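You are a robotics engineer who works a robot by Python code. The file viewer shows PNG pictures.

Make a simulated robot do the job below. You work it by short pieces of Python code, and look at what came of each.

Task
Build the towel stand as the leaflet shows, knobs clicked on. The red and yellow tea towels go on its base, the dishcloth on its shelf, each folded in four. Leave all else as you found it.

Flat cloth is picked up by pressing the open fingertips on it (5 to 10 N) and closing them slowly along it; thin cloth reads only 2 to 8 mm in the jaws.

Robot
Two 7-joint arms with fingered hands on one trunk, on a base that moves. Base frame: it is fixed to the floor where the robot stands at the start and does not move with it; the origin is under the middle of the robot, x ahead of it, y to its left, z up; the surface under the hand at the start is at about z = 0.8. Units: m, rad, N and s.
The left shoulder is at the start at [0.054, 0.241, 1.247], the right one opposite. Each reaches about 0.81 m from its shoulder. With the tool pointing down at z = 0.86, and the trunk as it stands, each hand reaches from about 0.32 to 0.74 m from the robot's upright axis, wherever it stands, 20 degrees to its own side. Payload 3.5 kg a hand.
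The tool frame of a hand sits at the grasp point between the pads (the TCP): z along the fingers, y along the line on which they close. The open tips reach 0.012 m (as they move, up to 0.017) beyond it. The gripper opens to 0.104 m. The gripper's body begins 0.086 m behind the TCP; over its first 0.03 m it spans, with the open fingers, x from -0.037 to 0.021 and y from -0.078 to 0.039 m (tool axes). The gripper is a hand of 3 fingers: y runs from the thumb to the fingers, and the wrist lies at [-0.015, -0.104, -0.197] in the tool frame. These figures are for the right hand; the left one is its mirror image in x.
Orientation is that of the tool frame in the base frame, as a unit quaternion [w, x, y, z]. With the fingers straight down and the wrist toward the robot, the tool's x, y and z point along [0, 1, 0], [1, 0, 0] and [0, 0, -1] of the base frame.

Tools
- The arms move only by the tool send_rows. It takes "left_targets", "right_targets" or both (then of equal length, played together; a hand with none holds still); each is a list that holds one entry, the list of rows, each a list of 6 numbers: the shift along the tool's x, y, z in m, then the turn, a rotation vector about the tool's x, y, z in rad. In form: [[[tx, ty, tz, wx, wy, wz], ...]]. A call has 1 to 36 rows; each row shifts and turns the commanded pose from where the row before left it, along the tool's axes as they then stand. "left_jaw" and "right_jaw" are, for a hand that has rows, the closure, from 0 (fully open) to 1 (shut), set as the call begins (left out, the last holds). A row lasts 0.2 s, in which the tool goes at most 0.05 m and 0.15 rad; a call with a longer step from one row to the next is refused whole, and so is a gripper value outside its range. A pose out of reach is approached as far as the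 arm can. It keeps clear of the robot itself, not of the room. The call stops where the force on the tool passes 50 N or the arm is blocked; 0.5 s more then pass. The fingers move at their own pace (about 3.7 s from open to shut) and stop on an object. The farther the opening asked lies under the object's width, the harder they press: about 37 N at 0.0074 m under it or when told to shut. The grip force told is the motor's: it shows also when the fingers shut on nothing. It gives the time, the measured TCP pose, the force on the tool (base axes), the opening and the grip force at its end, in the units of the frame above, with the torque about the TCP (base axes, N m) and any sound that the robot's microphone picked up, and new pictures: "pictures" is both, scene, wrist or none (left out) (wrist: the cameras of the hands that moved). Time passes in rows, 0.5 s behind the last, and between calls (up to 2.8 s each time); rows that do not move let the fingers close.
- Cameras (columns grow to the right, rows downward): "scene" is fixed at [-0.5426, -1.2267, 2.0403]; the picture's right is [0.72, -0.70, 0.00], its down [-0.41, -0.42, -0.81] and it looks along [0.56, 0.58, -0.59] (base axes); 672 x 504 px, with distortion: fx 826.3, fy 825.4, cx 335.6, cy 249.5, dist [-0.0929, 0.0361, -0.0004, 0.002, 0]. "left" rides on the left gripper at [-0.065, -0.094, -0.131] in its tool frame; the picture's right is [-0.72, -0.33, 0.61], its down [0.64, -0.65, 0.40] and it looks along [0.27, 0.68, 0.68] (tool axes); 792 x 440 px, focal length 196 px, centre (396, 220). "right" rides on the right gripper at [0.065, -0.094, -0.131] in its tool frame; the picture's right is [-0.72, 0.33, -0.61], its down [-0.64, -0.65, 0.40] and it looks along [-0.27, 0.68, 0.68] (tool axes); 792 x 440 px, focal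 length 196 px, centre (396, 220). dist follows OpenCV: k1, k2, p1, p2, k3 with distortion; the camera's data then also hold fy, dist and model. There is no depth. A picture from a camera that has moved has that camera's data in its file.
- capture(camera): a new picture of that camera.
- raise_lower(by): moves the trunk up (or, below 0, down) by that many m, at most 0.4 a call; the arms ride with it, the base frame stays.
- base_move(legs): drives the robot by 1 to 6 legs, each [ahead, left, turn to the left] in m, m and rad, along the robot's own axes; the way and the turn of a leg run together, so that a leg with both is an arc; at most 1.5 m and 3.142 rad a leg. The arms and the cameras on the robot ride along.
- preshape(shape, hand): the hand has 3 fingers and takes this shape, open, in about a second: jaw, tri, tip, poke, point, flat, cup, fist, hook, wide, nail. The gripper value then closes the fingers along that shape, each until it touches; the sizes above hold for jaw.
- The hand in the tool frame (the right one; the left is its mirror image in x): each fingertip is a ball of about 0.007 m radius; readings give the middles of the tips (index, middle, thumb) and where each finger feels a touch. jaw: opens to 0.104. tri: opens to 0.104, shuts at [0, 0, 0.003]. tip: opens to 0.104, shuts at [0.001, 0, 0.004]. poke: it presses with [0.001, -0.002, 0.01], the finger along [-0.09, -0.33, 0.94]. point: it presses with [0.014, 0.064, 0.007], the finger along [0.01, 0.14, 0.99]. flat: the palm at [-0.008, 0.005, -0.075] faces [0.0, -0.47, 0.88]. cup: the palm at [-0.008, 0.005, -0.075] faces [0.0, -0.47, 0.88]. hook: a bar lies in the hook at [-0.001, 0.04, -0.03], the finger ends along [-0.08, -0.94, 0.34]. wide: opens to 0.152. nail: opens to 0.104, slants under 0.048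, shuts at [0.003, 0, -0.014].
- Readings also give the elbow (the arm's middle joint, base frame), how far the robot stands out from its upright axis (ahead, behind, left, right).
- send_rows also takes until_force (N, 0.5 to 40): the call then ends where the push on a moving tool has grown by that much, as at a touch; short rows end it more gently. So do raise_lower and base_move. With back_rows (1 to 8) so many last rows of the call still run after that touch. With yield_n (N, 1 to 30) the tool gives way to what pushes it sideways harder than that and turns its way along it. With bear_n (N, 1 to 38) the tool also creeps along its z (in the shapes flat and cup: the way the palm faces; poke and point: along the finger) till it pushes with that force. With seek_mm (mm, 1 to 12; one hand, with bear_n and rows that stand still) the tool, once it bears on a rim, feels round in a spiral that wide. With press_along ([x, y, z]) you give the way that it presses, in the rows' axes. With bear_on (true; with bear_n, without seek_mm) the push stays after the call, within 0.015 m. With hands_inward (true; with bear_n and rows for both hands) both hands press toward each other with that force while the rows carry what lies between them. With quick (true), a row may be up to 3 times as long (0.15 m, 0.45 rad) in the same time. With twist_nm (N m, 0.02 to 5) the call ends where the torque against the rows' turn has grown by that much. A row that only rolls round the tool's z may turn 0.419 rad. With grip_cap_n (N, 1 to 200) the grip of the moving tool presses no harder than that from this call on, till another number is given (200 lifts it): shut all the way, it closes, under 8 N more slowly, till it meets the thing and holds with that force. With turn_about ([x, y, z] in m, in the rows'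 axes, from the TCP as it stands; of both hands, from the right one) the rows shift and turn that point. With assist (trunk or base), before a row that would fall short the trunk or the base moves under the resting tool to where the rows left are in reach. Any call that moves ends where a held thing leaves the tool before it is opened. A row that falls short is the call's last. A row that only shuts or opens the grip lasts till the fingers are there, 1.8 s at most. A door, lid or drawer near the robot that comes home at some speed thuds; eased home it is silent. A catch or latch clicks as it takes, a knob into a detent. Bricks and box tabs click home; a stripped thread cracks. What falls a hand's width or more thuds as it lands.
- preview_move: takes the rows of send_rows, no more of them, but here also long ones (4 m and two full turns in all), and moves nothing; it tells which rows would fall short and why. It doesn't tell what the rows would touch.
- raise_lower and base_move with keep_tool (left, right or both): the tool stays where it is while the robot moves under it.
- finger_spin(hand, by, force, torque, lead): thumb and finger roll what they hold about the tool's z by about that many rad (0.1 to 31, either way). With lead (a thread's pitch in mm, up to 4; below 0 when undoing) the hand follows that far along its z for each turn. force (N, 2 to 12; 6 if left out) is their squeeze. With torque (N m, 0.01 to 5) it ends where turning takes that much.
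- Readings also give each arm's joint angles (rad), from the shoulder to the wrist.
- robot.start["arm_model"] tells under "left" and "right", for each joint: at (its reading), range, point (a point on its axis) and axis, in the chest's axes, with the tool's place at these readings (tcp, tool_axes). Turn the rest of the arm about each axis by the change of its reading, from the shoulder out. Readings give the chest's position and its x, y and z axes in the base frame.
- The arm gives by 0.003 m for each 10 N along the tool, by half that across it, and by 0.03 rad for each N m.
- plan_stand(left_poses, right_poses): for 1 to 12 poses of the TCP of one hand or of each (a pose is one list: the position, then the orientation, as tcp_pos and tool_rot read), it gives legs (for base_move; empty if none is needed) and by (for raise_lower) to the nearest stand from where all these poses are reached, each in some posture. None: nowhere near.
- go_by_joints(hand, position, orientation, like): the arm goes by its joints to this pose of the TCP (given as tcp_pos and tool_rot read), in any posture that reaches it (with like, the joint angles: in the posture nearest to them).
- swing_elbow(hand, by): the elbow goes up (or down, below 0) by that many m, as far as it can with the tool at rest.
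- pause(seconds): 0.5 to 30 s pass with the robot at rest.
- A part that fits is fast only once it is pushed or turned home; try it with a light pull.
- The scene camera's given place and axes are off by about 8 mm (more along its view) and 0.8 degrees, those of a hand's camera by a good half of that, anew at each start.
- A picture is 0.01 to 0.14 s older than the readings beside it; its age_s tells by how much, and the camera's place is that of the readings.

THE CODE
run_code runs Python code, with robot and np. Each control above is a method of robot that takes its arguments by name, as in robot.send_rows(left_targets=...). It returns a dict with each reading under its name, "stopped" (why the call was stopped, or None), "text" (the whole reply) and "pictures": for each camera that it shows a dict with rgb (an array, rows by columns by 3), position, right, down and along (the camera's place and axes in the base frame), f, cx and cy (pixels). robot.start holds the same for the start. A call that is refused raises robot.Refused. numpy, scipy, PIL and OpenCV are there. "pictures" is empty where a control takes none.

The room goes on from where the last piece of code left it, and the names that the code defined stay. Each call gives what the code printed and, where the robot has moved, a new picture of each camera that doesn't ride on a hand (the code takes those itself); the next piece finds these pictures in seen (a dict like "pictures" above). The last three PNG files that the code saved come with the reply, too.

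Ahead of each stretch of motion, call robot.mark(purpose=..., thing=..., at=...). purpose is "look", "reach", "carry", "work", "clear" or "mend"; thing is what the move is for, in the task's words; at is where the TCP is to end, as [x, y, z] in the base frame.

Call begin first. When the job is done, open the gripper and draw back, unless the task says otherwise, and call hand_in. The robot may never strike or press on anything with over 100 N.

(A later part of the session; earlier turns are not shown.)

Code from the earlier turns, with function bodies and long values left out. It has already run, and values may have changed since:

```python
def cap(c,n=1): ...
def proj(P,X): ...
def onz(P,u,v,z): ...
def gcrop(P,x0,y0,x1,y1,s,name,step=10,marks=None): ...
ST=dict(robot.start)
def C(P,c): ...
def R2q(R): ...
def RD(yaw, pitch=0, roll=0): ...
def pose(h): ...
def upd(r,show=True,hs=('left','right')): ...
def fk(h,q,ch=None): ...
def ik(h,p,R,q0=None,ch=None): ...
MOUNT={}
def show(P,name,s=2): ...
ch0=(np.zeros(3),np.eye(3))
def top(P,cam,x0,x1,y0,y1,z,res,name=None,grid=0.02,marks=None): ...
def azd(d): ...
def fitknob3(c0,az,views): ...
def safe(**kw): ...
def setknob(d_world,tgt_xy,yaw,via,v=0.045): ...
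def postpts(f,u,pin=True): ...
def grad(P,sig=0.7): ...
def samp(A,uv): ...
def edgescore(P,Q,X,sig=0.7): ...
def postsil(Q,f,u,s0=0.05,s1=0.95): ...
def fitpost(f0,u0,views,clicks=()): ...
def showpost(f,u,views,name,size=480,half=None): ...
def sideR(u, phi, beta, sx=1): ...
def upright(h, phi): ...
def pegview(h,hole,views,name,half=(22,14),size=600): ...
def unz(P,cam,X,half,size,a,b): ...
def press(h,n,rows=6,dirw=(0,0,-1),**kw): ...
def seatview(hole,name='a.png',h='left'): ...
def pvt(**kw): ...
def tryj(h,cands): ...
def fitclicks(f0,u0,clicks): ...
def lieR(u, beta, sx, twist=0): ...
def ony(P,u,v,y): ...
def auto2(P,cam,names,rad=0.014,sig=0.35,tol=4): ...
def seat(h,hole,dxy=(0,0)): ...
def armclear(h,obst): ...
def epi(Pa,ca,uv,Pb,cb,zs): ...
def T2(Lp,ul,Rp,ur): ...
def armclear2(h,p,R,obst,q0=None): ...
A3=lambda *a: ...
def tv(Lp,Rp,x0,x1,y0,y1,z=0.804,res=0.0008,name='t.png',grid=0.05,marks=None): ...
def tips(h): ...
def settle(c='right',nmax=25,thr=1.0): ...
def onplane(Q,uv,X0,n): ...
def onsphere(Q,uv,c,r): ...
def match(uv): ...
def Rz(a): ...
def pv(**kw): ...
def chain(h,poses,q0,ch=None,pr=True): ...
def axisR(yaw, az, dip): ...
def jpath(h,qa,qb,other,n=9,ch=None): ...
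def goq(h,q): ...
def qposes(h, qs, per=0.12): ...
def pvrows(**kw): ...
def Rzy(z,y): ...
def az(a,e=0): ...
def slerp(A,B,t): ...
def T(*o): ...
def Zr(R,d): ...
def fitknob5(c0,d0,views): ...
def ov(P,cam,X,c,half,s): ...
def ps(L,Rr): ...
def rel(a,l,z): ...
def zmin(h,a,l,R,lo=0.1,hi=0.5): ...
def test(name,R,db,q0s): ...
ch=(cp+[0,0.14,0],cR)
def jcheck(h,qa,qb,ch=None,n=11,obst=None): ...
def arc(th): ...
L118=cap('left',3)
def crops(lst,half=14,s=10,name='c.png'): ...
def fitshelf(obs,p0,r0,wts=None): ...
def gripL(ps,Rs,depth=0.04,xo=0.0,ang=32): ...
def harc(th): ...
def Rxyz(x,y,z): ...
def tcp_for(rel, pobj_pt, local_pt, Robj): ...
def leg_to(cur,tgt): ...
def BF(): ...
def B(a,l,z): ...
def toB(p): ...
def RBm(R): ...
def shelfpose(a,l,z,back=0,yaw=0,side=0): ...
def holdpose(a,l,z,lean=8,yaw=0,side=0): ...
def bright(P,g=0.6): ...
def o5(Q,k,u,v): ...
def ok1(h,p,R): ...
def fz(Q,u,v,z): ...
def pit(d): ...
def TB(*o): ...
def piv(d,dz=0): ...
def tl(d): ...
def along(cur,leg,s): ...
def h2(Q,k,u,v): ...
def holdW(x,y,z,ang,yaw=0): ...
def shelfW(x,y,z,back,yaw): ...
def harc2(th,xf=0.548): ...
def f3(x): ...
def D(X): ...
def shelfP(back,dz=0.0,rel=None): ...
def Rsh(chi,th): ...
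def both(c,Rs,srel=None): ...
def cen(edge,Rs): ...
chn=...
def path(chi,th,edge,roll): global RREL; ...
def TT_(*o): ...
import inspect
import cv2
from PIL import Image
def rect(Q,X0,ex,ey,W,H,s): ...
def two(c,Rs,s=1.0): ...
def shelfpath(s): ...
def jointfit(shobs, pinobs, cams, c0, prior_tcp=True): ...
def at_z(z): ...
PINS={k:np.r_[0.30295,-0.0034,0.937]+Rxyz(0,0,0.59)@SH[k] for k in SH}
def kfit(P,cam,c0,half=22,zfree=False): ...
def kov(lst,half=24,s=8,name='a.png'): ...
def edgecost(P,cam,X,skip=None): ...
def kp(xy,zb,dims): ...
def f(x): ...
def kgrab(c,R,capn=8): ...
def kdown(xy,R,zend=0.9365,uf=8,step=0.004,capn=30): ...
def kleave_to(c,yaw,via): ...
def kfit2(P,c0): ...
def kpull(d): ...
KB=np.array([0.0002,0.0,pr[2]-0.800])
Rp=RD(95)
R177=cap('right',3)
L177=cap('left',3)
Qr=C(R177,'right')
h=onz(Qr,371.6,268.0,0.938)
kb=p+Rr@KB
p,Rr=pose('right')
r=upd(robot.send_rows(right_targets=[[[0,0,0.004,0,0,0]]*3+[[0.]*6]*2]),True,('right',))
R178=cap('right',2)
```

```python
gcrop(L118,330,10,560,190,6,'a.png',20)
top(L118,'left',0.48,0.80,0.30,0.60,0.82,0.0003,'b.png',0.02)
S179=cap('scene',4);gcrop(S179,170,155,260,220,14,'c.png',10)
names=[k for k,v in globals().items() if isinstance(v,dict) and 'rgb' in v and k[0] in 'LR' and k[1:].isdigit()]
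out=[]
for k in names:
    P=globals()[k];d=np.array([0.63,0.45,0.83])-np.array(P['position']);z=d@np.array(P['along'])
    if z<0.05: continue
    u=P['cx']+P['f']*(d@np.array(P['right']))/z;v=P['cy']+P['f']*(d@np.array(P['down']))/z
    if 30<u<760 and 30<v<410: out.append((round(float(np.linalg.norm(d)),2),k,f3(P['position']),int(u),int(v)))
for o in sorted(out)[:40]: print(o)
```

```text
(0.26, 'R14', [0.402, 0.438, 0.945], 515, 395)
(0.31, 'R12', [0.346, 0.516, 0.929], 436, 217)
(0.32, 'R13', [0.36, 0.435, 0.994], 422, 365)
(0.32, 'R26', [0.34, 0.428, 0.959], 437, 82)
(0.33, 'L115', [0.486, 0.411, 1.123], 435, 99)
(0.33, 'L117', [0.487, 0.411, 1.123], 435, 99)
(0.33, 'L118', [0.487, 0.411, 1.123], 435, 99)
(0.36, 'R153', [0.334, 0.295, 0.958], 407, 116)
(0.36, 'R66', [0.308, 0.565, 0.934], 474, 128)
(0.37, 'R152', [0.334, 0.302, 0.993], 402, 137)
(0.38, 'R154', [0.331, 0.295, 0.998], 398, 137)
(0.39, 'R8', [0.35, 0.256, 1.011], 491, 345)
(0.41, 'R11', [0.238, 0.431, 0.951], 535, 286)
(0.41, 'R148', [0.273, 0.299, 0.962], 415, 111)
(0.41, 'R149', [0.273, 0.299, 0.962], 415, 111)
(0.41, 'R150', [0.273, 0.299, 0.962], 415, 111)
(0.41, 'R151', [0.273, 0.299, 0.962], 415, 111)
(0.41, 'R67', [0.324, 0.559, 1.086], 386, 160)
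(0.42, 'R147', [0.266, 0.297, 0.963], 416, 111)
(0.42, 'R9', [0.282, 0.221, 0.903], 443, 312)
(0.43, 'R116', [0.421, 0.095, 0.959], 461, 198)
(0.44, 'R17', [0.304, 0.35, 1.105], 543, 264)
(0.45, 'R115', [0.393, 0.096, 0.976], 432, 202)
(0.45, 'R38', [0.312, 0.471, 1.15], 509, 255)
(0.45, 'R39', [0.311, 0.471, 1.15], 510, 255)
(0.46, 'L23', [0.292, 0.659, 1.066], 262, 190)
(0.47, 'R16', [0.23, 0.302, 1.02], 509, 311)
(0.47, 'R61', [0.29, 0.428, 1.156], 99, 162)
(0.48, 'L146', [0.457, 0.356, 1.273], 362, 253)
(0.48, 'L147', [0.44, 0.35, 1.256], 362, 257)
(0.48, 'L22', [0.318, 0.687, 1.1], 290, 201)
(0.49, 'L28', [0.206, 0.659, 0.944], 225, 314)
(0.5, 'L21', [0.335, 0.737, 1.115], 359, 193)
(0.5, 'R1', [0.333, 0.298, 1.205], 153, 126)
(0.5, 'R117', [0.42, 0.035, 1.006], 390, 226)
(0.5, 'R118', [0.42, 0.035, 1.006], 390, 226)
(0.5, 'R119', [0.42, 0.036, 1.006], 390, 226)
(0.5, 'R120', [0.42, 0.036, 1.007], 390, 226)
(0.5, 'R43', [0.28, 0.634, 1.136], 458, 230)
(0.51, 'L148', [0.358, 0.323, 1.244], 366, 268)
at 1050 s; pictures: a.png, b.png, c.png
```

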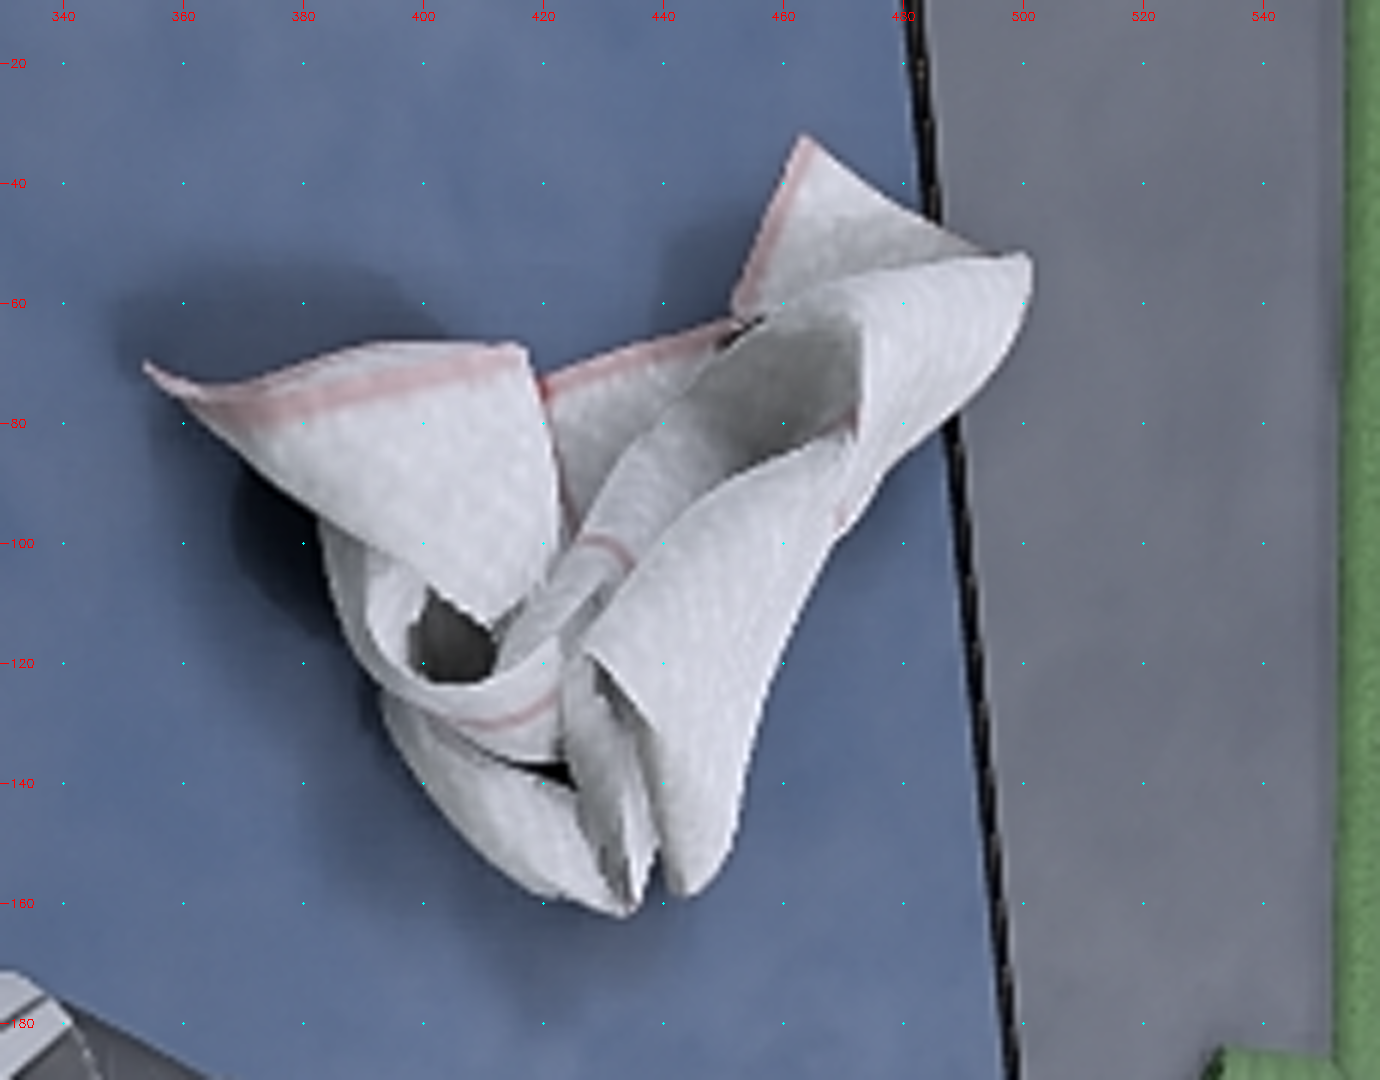

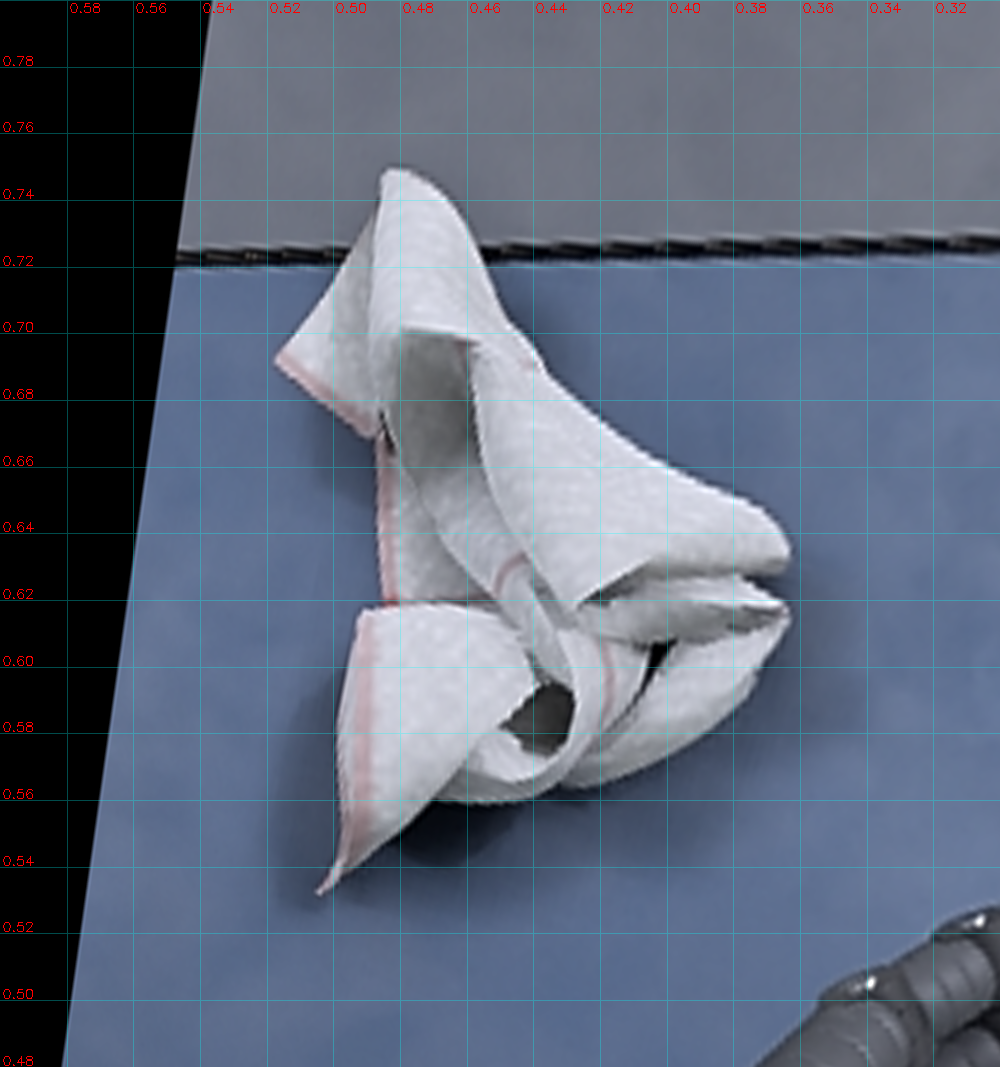

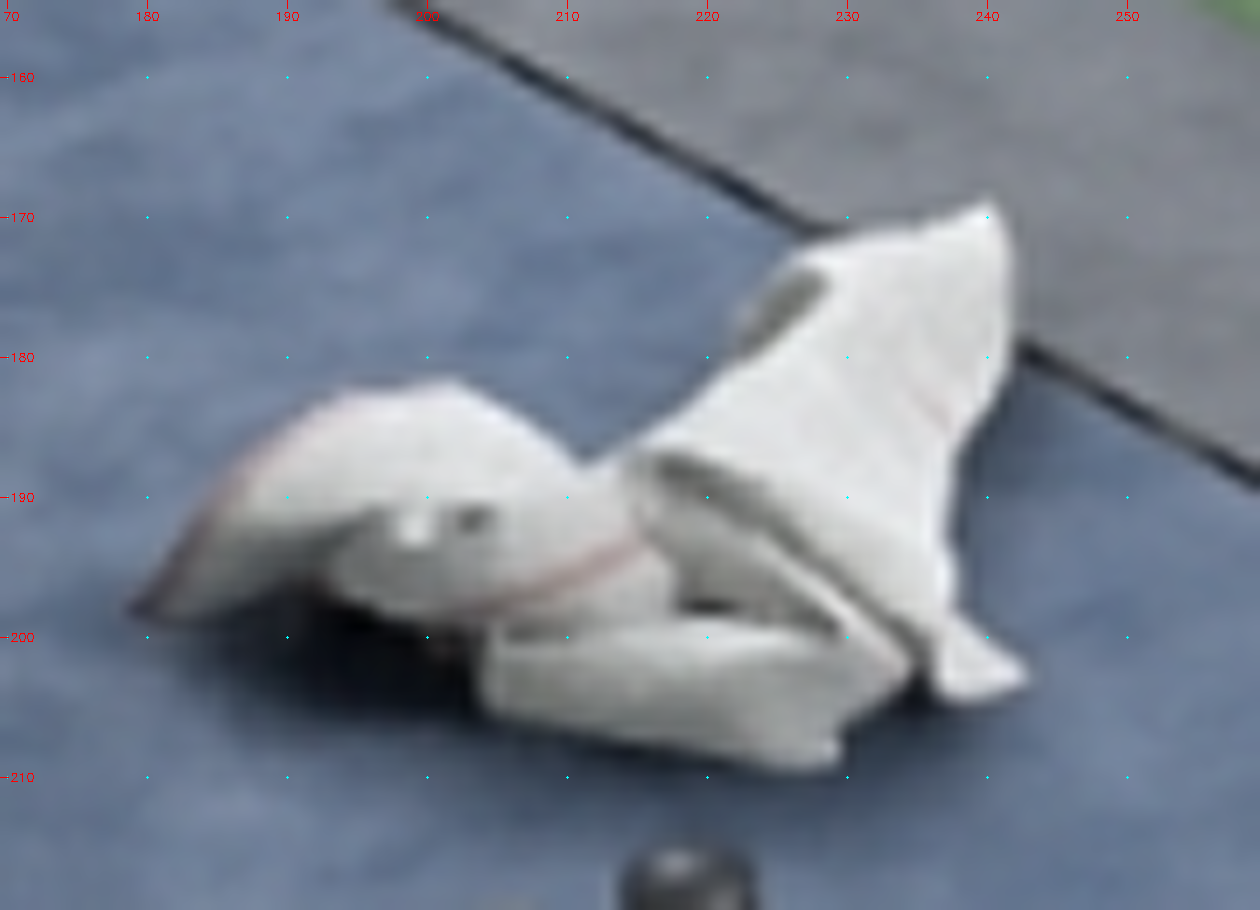

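```python
def vcrop(P,cam,X,half=0.14,n=520,upv=(0,0,1)):
    # virtual upright pinhole view centred on X
    Q=C(P,cam);o=np.array(Q['position']);d=np.array(X)-o;D=np.linalg.norm(d);a=d/D
    rt=np.cross(a,upv);rt/=np.linalg.norm(rt);dn=np.cross(a,rt)
    f=n/2/(half/D);uu,vv=np.meshgrid(np.arange(n)-n/2,np.arange(int(n*0.7))-n*0.35)
    W=o+(a[None,None]+uu[...,None]/f*rt+vv[...,None]/f*dn)
    uv=proj(Q,W.reshape(-1,3))[0].reshape(uu.shape+(2,)).astype(np.float32)
    im=cv2.remap(P['rgb'],uv[...,0],uv[...,1],cv2.INTER_CUBIC)
    return dict(rgb=im,position=o,right=rt,down=dn,along=a,f=f,cx=n/2,cy=n*0.35)
X0=[0.63,0.46,0.83]
V={k:vcrop(globals()[k],'right' if k[0]=='R' else 'left',X0,0.14,700) for k in ('R12','R14','R66','R153','L23','R67')}
def sheet(V,name,cols=2,step=50):
    ims=[]
    for k,Q in V.items():
        a=Q['rgb'].copy()
        for x in range(0,a.shape[1],step):
            for y in range(0,a.shape[0],step): cv2.circle(a,(x,y),1,(0,255,120),-1)
            cv2.putText(a,str(x),(x+2,10),0,0.33,(255,0,0),1)
        for y in range(step,a.shape[0],step): cv2.putText(a,str(y),(0,y+4),0,0.33,(255,0,0),1)
        cv2.putText(a,k,(40,40),0,0.7,(255,255,0),2);ims.append(a)
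    while len(ims)%cols: ims.append(np.zeros_like(ims[0]))
    Image.fromarray(np.vstack([np.hstack(ims[i:i+cols]) for i in range(0,len(ims),cols)])).save(name)
sheet(V,'a.png')
```

```text
at 1050 s; pictures: a.png
```

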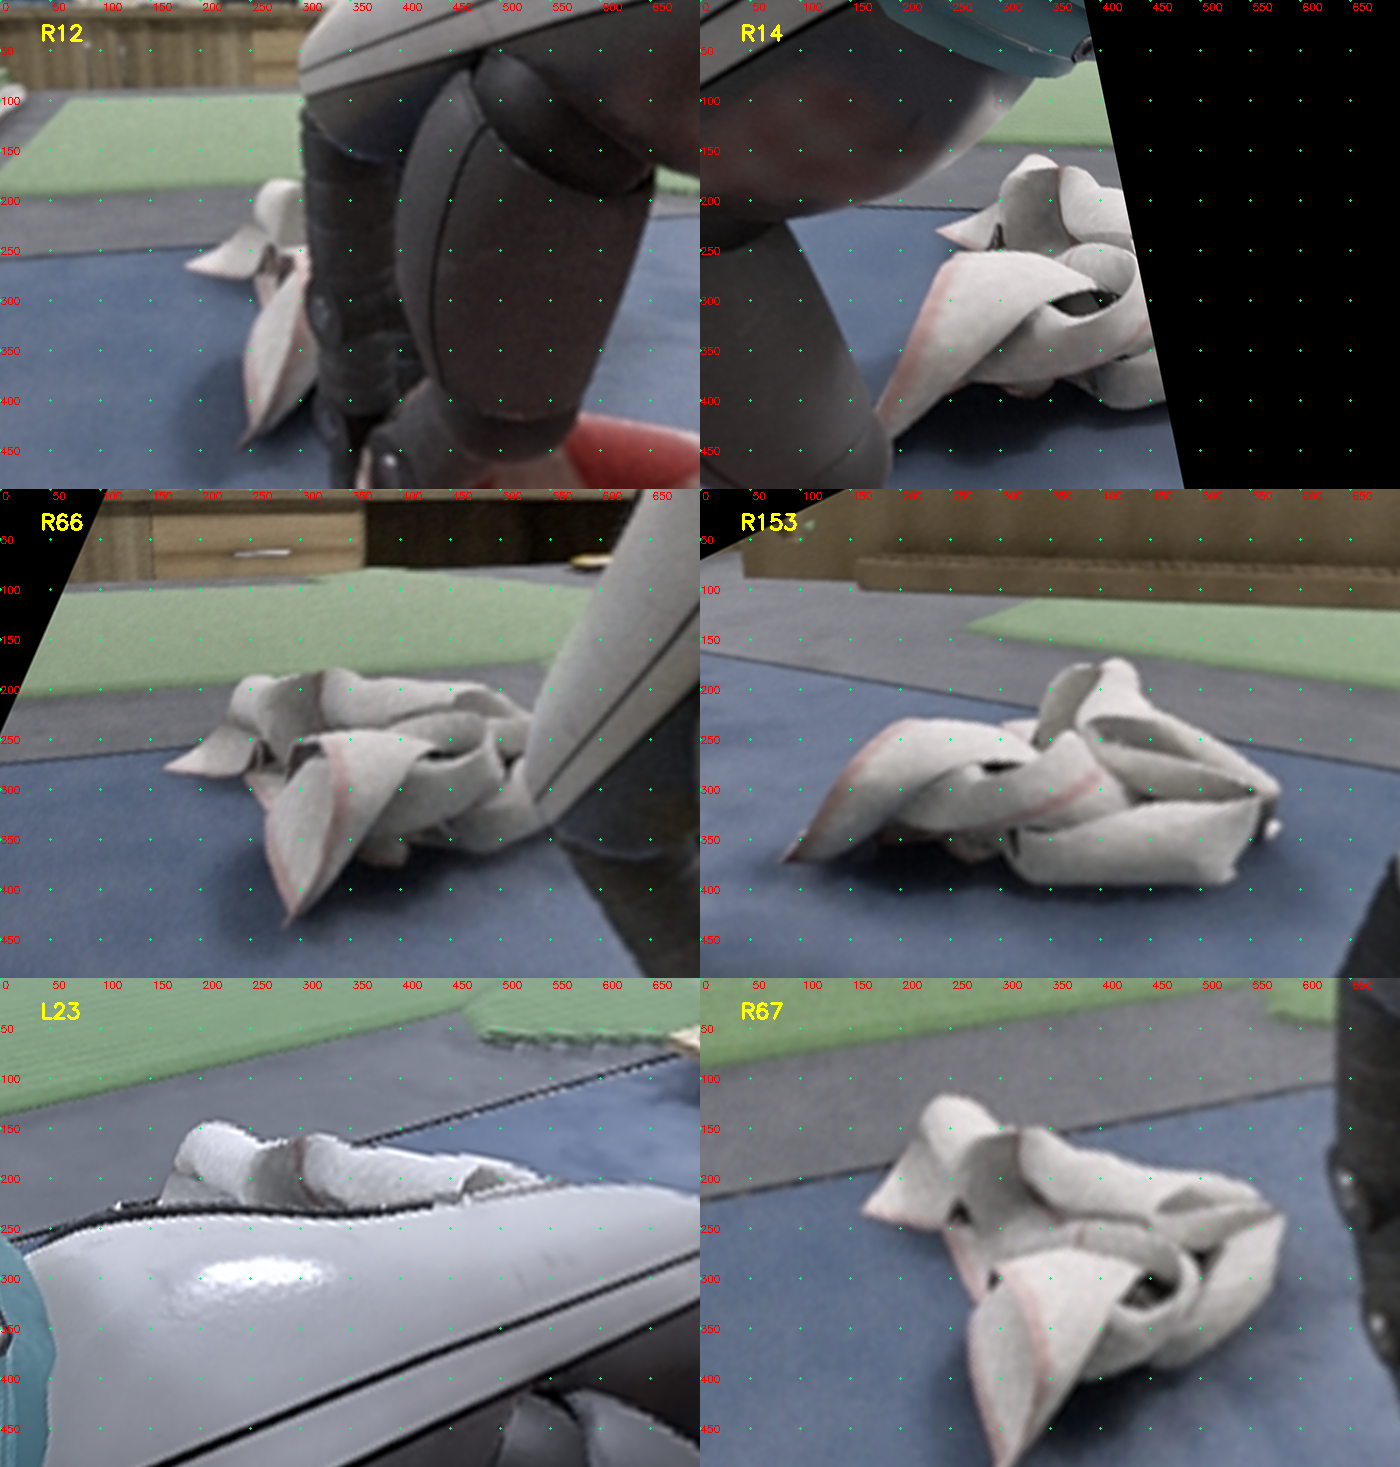

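```python
Q8=C(L118,'left');QS=C(S179,'scene')
print('A tip',T((V['R66'],288,436),(V['R153'],81,373),(V['R12'],238,447),(Q8,353.5,70),(QS,178.5,198)))
print('B tip',T((V['R66'],164,281),(V['R14'],236,233),(V['R12'],185,267),(V['R67'],163,235),(Q8,463,32)))
print('B hem kink',T((V['R66'],236,288),(V['R14'],285,249),(V['R12'],243,278),(V['R67'],240,250),(Q8,452,62)))
print('B far edge',T((V['R66'],228,228),(V['R67'],215,150),(Q8,493,51)))
print('A upper hem end',T((V['R66'],328,248),(V['R14'],250,254),(V['R153'],207,231),(V['R67'],292,284),(Q8,416,68)))
VA={k:vcrop(globals()[k],'right' if k[0]=='R' else 'left',[0.56,0.495,0.83],0.06,520) for k in ('R12','R14','R66','R153','R67','L118','R26','R13','R116')}
sheet(VA,'a.png',3)
VB={k:vcrop(globals()[k],'right' if k[0]=='R' else 'left',[0.68,0.50,0.825],0.06,520) for k in ('R12','R14','R66','R67','L118','L21','L22','R43','L146')}
sheet(VB,'b.png',3)
```

```text
A tip (array([0.533, 0.511, 0.805]), [[-3.4, -4.2], [5.4, -1.6], [0.8, 0.3], [-1.1, -0.6], [-0.2, 0.6]])
B tip (array([0.705, 0.527, 0.798]), [[0.0, -0.6], [2.9, 0.6], [0.9, 2.0], [-2.0, -3.4], [-0.9, -0.9]])
B hem kink (array([0.683, 0.497, 0.799]), [[1.1, -0.9], [1.5, 4.0], [8.0, 1.0], [-3.9, -3.3], [-0.2, -3.0]])
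B far edge (array([0.744, 0.491, 0.81 ]), [[-2.9, -0.9], [3.2, 1.6], [0.3, -0.1]])
A upper hem end (array([0.595, 0.489, 0.844]), [[-26.9, -5.8], [6.1, -3.5], [29.8, -4.7], [10.6, 4.3], [-8.7, -2.0]])
at 1050 s; pictures: a.png, b.png
```

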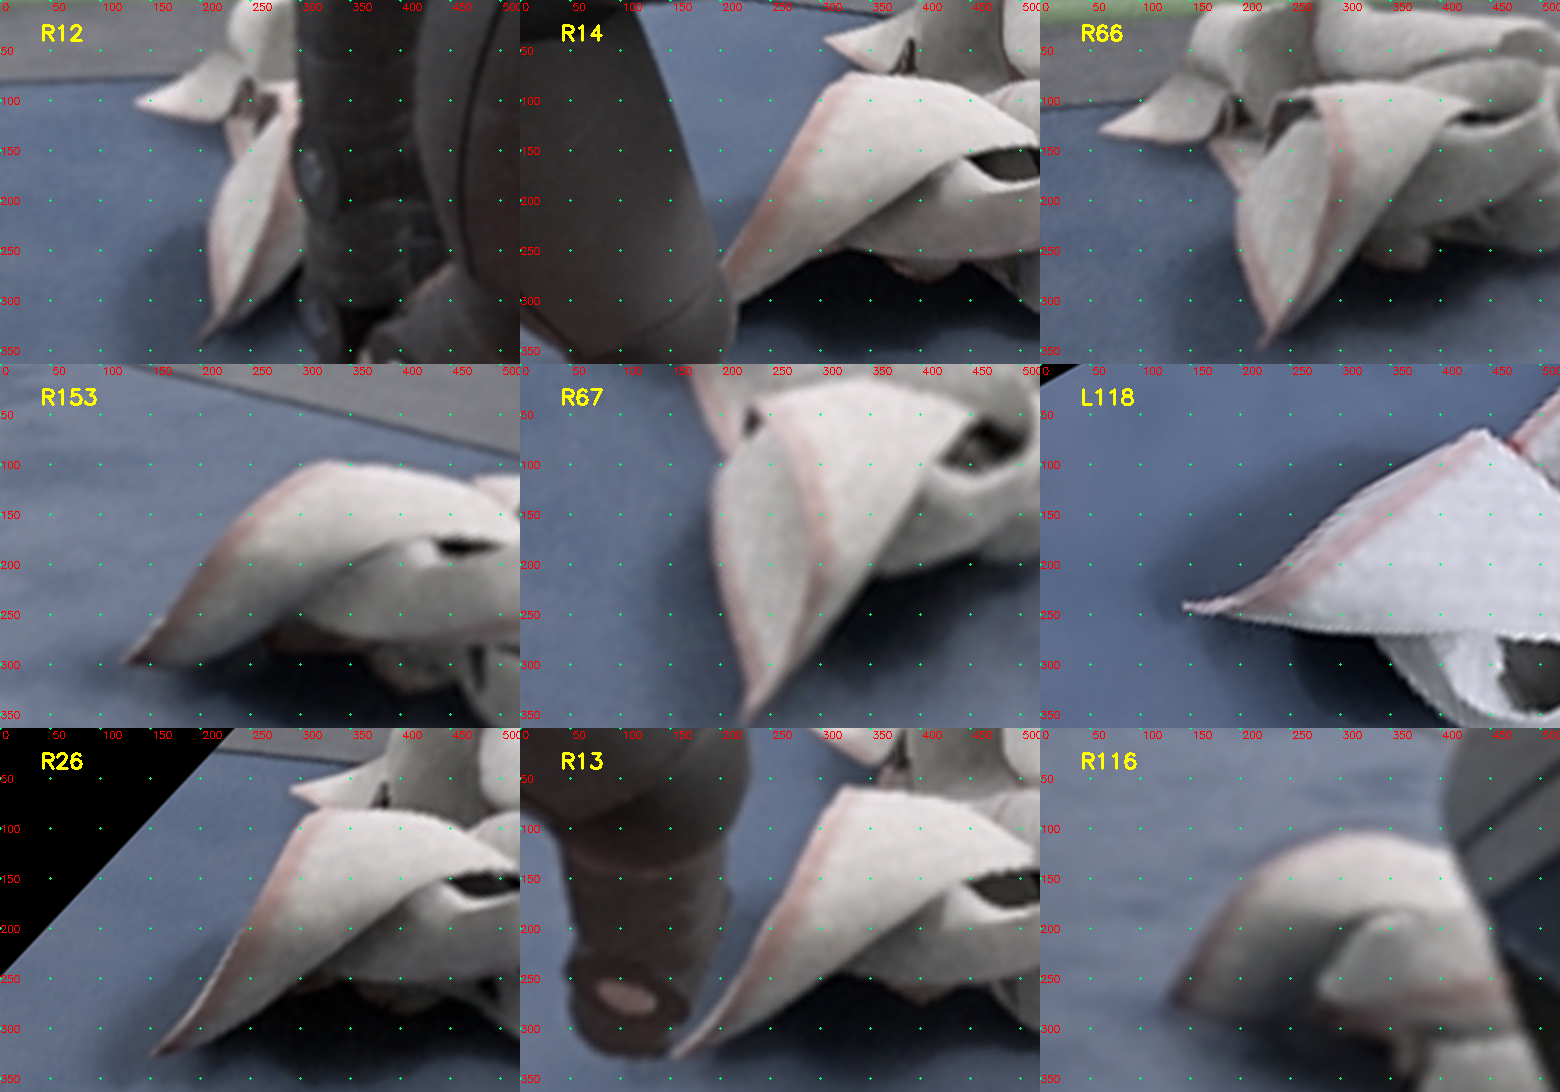

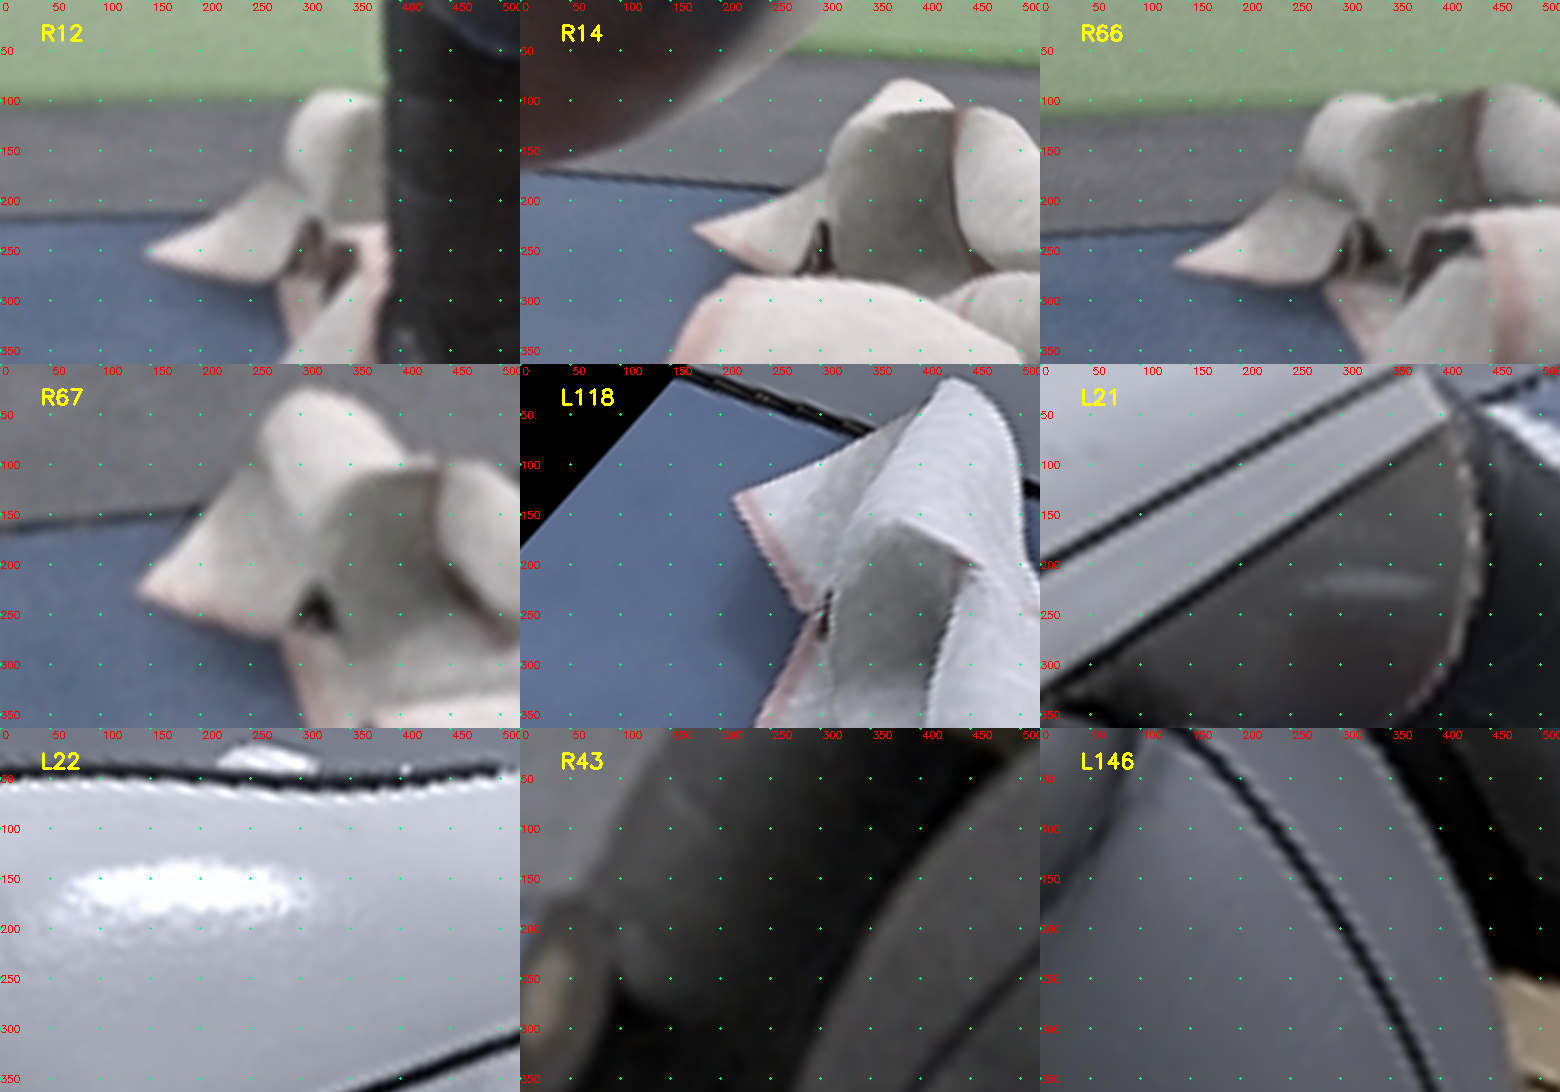

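```python
def rayv(Q,u,v):
    d=np.array(Q['along'])+(u-Q['cx'])/Q['f']*np.array(Q['right'])+(v-Q['cy'])/Q['f']*np.array(Q['down']);return np.array(Q['position']),d/np.linalg.norm(d)
def pdist(uv,pl):
    pl=np.array(pl,float);a=pl[:-1];b=pl[1:];t=np.clip(((uv-a)*(b-a)).sum(1)/((b-a)**2).sum(1),0,1);return np.linalg.norm(a+t[:,None]*(b-a)-uv,axis=1).min()
def curve3(Q1,pl1,others,dr=(0.1,0.6)):
    out=[]
    for u,v in pl1:
        o,d=rayv(Q1,u,v);ts=np.arange(dr[0],dr[1],0.0005);X=o+ts[:,None]*d
        c=np.zeros(len(ts))
        for Q,pl in others:
            uv=proj(Q,X)[0];c+=np.array([pdist(p,pl) for p in uv])**2
        c[X[:,2]<0.797]=1e9
        i=c.argmin();out.append(X[i]);print(np.round(X[i],4),round(float(np.sqrt(c[i])),1))
    return np.array(out)
lo66=[(226,346),(207,290),(198,230),(203,185),(215,150),(245,120)];up66=[(226,346),(250,300),(272,245),(288,190),(285,140),(270,100)]
lo12=[(200,340),(215,300),(210,240),(218,195),(240,160),(272,120)];up12=[(200,340),(240,290),(262,240),(280,185),(283,130),(280,100)]
lo8=[(143,241),(200,228),(250,192),(280,160),(340,120),(390,95),(440,68)];up8=[(143,241),(210,228),(270,190),(330,148),(390,105),(440,68)]
up153=[(125,298),(165,250),(200,195),(235,150),(280,115),(320,98),(380,102)];bo153=[(125,298),(200,298),(240,275),(280,240),(330,205),(400,180)]
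bo8=[(143,241),(220,258),(300,267),(400,270),(470,272)];bo66=[(226,346),(270,295),(310,235),(350,170),(400,115)]
print('lower');LO=curve3(VA['R66'],lo66,[(VA['L118'],lo8)])
print('upper');UP=curve3(VA['R66'],up66,[(VA['L118'],up8),(VA['R153'],up153)])
print('back');BK=curve3(VA['R66'],bo66,[(VA['L118'],bo8)])
```

```text
lower
[0.5445 0.5071 0.7971] 0.3
[0.5731 0.5051 0.7974] 0.2
[0.6052 0.5004 0.7998] 0.1
[0.6217 0.4953 0.8062] 1.9
[0.617  0.4927 0.8182] 4.4
[0.5885 0.4913 0.8357] 0.0
upper
[0.5322 0.51   0.8041] 12.9
[0.5327 0.5045 0.8141] 8.1
[0.5368 0.4985 0.8245] 6.8
[0.5411 0.4938 0.835 ] 0.5
[0.5521 0.4914 0.8425] 10.0
[0.5797 0.4872 0.8433] 14.6
back
[0.5356 0.5092 0.8022] 0.1
[0.5407 0.4979 0.8106] 0.3
[0.5432 0.488  0.823 ] 0.3
[0.547  0.4777 0.836 ] 0.3
[0.5612 0.4607 0.843 ] 0.0
at 1050 s; pictures: none, as the robot has not moved
```

```python
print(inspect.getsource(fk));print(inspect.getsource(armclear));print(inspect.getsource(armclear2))
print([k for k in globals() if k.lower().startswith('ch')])
print(ST['chest position'],ST['chest axes'],ST['stands out'],ST['robot x, y, heading'])
RLb=RD(-25,3);pLb=np.array([0.708,0.505,0.813]);RRa=RD(85,0,-55);pRa=np.array([0.548,0.497,0.816])
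print(robot.plan_stand(left_poses=[list(pLb)+R2q(RLb)],right_poses=[list(pRa)+R2q(RRa)])['text'])
show(L177,'l.png',2)
```

```text
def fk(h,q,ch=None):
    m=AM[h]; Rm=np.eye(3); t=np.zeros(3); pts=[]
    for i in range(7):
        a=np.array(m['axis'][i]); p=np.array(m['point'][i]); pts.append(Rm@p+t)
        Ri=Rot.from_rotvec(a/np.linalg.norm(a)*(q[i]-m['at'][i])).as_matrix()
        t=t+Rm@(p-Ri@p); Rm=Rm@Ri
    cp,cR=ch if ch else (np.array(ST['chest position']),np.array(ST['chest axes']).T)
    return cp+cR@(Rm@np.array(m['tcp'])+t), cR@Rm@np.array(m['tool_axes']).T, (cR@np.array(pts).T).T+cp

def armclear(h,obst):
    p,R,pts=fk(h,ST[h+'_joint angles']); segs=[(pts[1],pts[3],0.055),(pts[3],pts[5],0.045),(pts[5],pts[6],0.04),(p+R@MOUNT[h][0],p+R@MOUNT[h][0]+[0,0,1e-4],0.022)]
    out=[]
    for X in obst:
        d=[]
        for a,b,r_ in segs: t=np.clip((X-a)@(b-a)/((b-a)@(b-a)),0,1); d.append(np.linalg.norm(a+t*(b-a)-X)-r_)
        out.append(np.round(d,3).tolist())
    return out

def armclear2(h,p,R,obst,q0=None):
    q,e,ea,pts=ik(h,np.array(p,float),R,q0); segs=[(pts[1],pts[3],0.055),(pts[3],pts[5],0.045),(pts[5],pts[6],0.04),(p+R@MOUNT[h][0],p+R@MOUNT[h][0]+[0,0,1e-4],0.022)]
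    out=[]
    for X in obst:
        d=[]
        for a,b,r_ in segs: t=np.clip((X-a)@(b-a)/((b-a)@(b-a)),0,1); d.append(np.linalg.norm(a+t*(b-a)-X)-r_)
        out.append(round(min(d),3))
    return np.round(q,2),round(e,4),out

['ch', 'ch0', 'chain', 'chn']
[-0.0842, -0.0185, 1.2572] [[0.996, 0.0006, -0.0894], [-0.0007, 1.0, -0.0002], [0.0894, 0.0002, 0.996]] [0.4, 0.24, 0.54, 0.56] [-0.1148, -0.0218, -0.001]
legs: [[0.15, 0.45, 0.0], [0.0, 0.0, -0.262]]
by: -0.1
at 1050 s; pictures: scene, l.png
```

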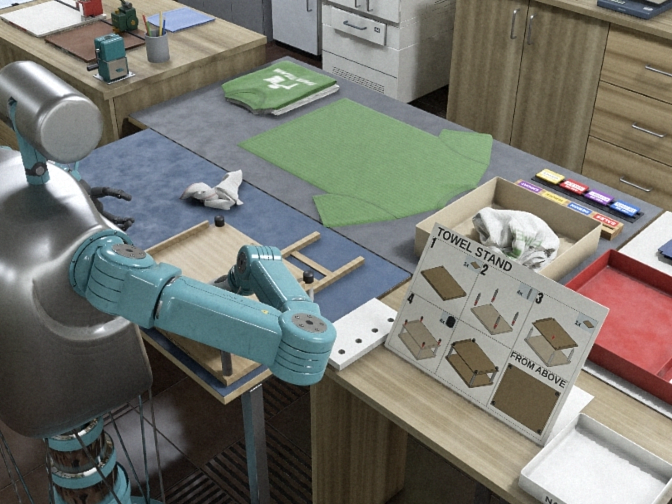

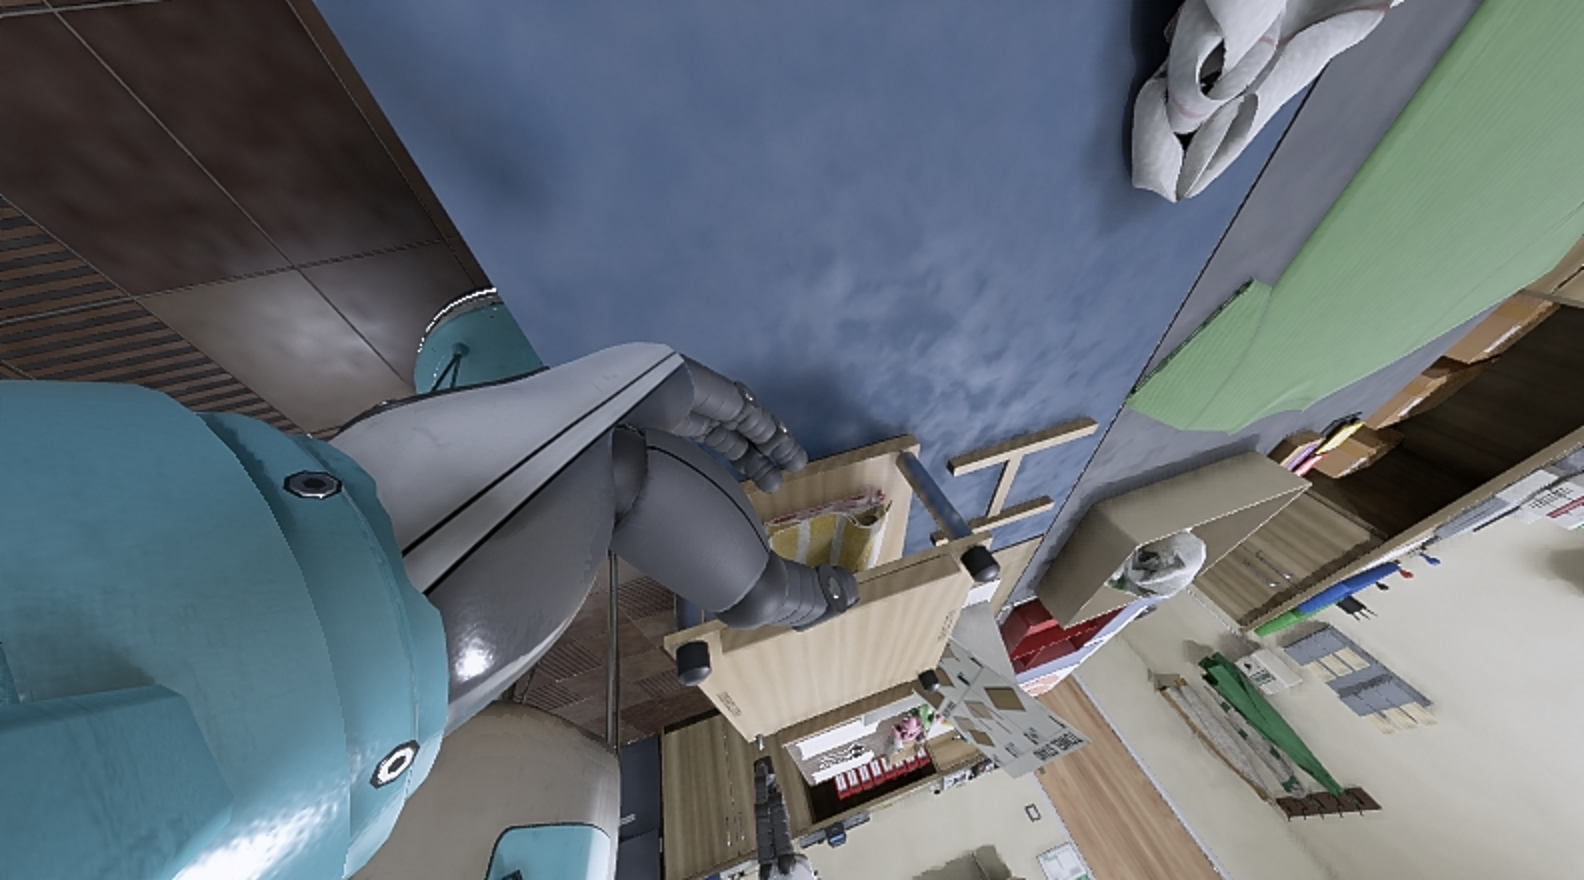

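```python
Ql=C(L177,'left');Qr=C(R178,'right')
for u,v in [(618,870),(618,800),(615,750),(590,725),(550,708),(490,703),(450,712)]:
    print('L',u,v,[f3(onplane(Ql,(u/2,v/2),[0,yy,0],[0,1,0])) for yy in (0.0,0.08)])
for u,v in [(815,60),(790,130),(765,170),(720,203),(640,228),(520,240)]:
    print('R',u,v,[f3(onplane(Qr,(u/2,v/2),[0,yy,0],[0,1,0])) for yy in (-0.03,-0.1)])
print('cable',[f3(onplane(Ql,(u/2,v/2),[0,0.05,0],[0,1,0])) for u,v in [(613,740),(613,560)]])
print(ch,ch0,chn)
```

```text
L 618 870 [[0.073, 0.0, 1.029], [0.104, 0.08, 1.037]]
L 618 800 [[0.071, 0.0, 0.984], [0.102, 0.08, 1.0]]
L 615 750 [[0.067, 0.0, 0.946], [0.099, 0.08, 0.968]]
L 590 725 [[0.041, 0.0, 0.917], [0.077, 0.08, 0.944]]
L 550 708 [[-0.002, 0.0, 0.888], [0.042, 0.08, 0.921]]
L 490 703 [[-0.068, 0.0, 0.863], [-0.012, 0.08, 0.9]]
L 450 712 [[-0.108, 0.0, 0.858], [-0.046, 0.08, 0.896]]
R 815 60 [[0.054, -0.03, 1.034], [0.077, -0.1, 1.048]]
R 790 130 [[0.061, -0.03, 1.008], [0.082, -0.1, 1.029]]
R 765 170 [[0.062, -0.03, 0.986], [0.083, -0.1, 1.014]]
R 720 203 [[0.051, -0.03, 0.953], [0.075, -0.1, 0.992]]
R 640 228 [[0.016, -0.03, 0.897], [0.051, -0.1, 0.953]]
R 520 240 [[-0.062, -0.03, 0.802], [-0.003, -0.1, 0.887]]
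cable [[0.085, 0.05, 0.952], [0.076, 0.05, 0.765]]
(array([-0.0131,  0.1209,  1.2534]), array([[ 0.9957, -0.0011,  0.0926],
       [ 0.0011,  1.    ,  0.0002],
       [-0.0926, -0.0001,  0.9957]])) (array([0., 0., 0.]), array([[1., 0., 0.],
       [0., 1., 0.],
       [0., 0., 1.]])) (array([-0.0944, -0.0187,  1.318 ]), array([[ 0.996 , -0.005 ,  0.0897],
       [ 0.0049,  1.    ,  0.0006],
       [-0.0897, -0.0002,  0.996 ]]))
at 1050 s; pictures: none, as the robot has not moved
```

```python
def CH(bx,by,hd,dz=0):
    Rb=Rxyz(0,0,hd);return (np.array([bx,by,0])+Rb@np.array([0.0315-0.175*dz,0.003,1.257+dz]),Rb@Rxyz(0,5.1-27*dz,0))
KNOBS=[PINS[k]+[0,0,0.014] for k in PINS]
def armd(h,q,chh,obst):
    p,R,pts=fk(h,q,chh);cam=p+R@MOUNT[h][0]
    segs=[(pts[1],pts[3],0.055),(pts[3],pts[5],0.045),(pts[5],p,0.04),(cam,cam+[0,0,1e-4],0.022)];d=9
    for X in obst:
        for a,b,r_ in segs: s=np.clip((X-a)@(b-a)/((b-a)@(b-a)),0,1); d=min(d,np.linalg.norm(a+s*(b-a)-X)-r_-0.012)
    return d
for bx,by,hd,dz in [(-0.04,0.48,-20,-0.06),(-0.04,0.52,-25,-0.06),(-0.04,0.50,-20,-0.08),(-0.04,0.46,-15,-0.08),(-0.04,0.52,-20,-0.08)]:
    c=CH(bx,by,hd,dz);print(bx,by,hd,dz)
    q,e,ea,pts=ik('left',pLb,RLb,[0.8,0.5,-0.5,1.0,0.6,-0.8,0],c);print('  L',np.round(q,2),round(e,4),'sw %.3f'%np.linalg.norm(pts[5]-pts[1]),f3(pts[3]),f3(pts[5]))
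    q,e,ea,pts=ik('right',pRa,RRa,[0.8,0.6,-1.0,1.2,1.0,-0.6,-0.6],c);print('  R',np.round(q,2),round(e,4),'sw %.3f'%np.linalg.norm(pts[5]-pts[1]),f3(pts[3]),f3(pts[5]),'clear %.3f'%armd('right',q,c,KNOBS))
```

```text
-0.04 0.48 -20 -0.06
  L [ 1.01  0.32 -0.53  0.8   0.56 -0.87  0.05] 0.0 sw 0.557 [0.356, 0.68, 1.031] [0.61, 0.567, 1.005]
  R [ 0.94 -0.19 -1.31  0.94  0.55 -0.34 -0.94] 0.0 sw 0.544 [0.171, 0.238, 1.003] [0.387, 0.406, 0.942] clear 0.035
-0.04 0.52 -25 -0.06
  L [ 0.95  0.37 -0.51  0.9   0.5  -0.91  0.17] 0.0 sw 0.547 [0.367, 0.704, 1.021] [0.61, 0.567, 1.005]
  R [ 1.04 -0.19 -1.46  0.88  0.87 -0.25 -1.11] 0.0 sw 0.550 [0.163, 0.258, 1.021] [0.387, 0.406, 0.942] clear 0.062
-0.04 0.5 -20 -0.08
  L [ 1.03  0.3  -0.54  0.86  0.53 -0.93  0.11] 0.0 sw 0.552 [0.361, 0.694, 1.013] [0.61, 0.567, 1.005]
  R [ 0.96 -0.1  -1.29  1.09  0.54 -0.42 -0.92] 0.0 sw 0.526 [0.172, 0.231, 0.981] [0.387, 0.406, 0.942] clear 0.019
-0.04 0.46 -15 -0.08
  L [ 1.09  0.24 -0.55  0.73  0.59 -0.88 -0.02] 0.0 sw 0.562 [0.35, 0.667, 1.026] [0.61, 0.567, 1.005]
  R [ 0.9  -0.11 -1.21  1.12  0.35 -0.48 -0.8 ] 0.0 sw 0.521 [0.185, 0.214, 0.97] [0.387, 0.406, 0.941] clear -0.001
-0.04 0.52 -20 -0.08
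  L [ 1.06  0.25 -0.55  0.8   0.5  -0.91  0.13] 0.0 sw 0.557 [0.363, 0.697, 1.019] [0.61, 0.567, 1.005]
  R [ 0.97 -0.04 -1.3   1.13  0.59 -0.41 -0.94] 0.0 sw 0.520 [0.17, 0.233, 0.982] [0.387, 0.406, 0.942] clear 0.022
at 1050 s; pictures: none, as the robot has not moved
```

```python
STAND=(-0.04,0.56,-27,-0.07)
c=CH(*STAND)
pRa=np.array([0.548,0.492,0.818])
qLg,e,ea,pts=ik('left',pLb,RLb,[0.8,0.5,-0.5,1.0,0.6,-0.8,0],c);print('  L',np.round(qLg,2),round(e,4),'sw %.3f'%np.linalg.norm(pts[5]-pts[1]),f3(pts[3]))
qRg,e,ea,pts=ik('right',pRa,RRa,[1.0,0.2,-1.4,1.2,1.0,-0.6,-0.9],c);print('  R',np.round(qRg,2),round(e,4),'sw %.3f'%np.linalg.norm(pts[5]-pts[1]),f3(pts[3]),'clear %.3f'%armd('right',qRg,c,KNOBS))
def fromstand(p,R,stand):
    # pose at the future stand -> the same pose relative to the robot, at the present stand
    Rb=Rxyz(0,0,stand[2]);pl=Rb.T@(np.array(p,float)-[stand[0],stand[1],0]);pl[2]-=stand[3]
    return B(*pl),RBm(Rb.T@R)
TL=fromstand([0.66,0.53,0.92],RLb,STAND);TR=fromstand([0.43,0.47,0.99],RD(85,0,-45),STAND)
print(TL[0],TR[0])
pl,Rl=pose('left');pr,Rr=pose('right')
WL=[(pl+[0.02,0.01,0.02],slerp(Rl,TL[1],0.08)),(np.array([0.42,0.33,1.02]),slerp(Rl,TL[1],0.55)),TL]
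WR=[(pr+[0.003,0,0.06],Rr),((pr+TR[0])/2+[0,0,0.045],slerp(Rr,TR[1],0.5)),TR]
print(pv(left=WL,right=WR))
_=chain('left',WL,ST['left_joint angles']);qs=chain('right',WR,ST['right_joint angles'])
print([round(armd('right',q,None,KNOBS),3) for q in qs])
_=chain('right',[(np.array([0.43,0.47,0.99]),RD(85,0,-45)),(pRa-RRa[:,2]*0.06,RRa),(pRa,RRa)],qs[-1],c)
```

```text
L [ 0.98  0.34 -0.52  0.91  0.44 -0.94  0.24] 0.0 sw 0.547 [0.376, 0.719, 1.014]
  R [ 1.12 -0.11 -1.53  0.96  1.07 -0.24 -1.21] 0.0 sw 0.541 [0.159, 0.26, 1.024] clear 0.066
[0.52281503 0.26862568 0.99      ] [0.34496517 0.11092525 1.06      ]
OK
[0.29  0.33  0.992] [-0.2   0.84  0.43  1.94  1.55 -1.37  2.05] 0.0 0.0 elbow [-0.09  0.45  1.06] forearm down -12
[0.42 0.33 1.02] [ 0.73  0.81 -0.22  1.56  1.07 -1.59  1.19] 0.0 0.0 elbow [0.08 0.44 1.1 ] forearm down -23
[0.523 0.269 0.99 ] [ 1.01  0.6  -0.69  1.4   0.62 -1.25  0.49] 0.0 0.0 elbow [0.15 0.38 1.12] forearm down -14
[ 0.188 -0.157  1.013] [ 1.33  1.09 -1.39  2.34  1.69 -1.01 -0.52] 0.0 0.0 elbow [ 0.09 -0.51  1.21] forearm down -0
[ 0.265 -0.023  1.051] [ 1.42  0.65 -1.38  2.19  1.3  -0.96 -0.39] 0.0 0.0 elbow [ 0.19 -0.42  1.2 ] forearm down -8
[0.345 0.111 1.06 ] [ 1.41  0.26 -1.45  1.82  0.96 -0.78 -0.55] 0.0 0.0 elbow [ 0.23 -0.31  1.19] forearm down -5
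[np.float64(0.01), np.float64(0.136), np.float64(0.087)]
[0.43 0.47 0.99] [ 1.42  0.26 -1.44  1.87  0.91 -0.82 -0.51] 0.0 0.0 elbow [0.14 0.14 1.11] forearm down -6
[0.499 0.496 0.852] [ 1.12  0.06 -1.53  1.38  0.55 -0.42 -0.65] 0.0 0.0 elbow [0.14 0.21 1.02] forearm down 9
[0.548 0.492 0.818] [ 1.27 -0.12 -1.82  0.96  0.78 -0.1  -0.61] 0.0 0.0 elbow [0.18 0.26 1.06] forearm down 24
at 1050 s; pictures: scene
```

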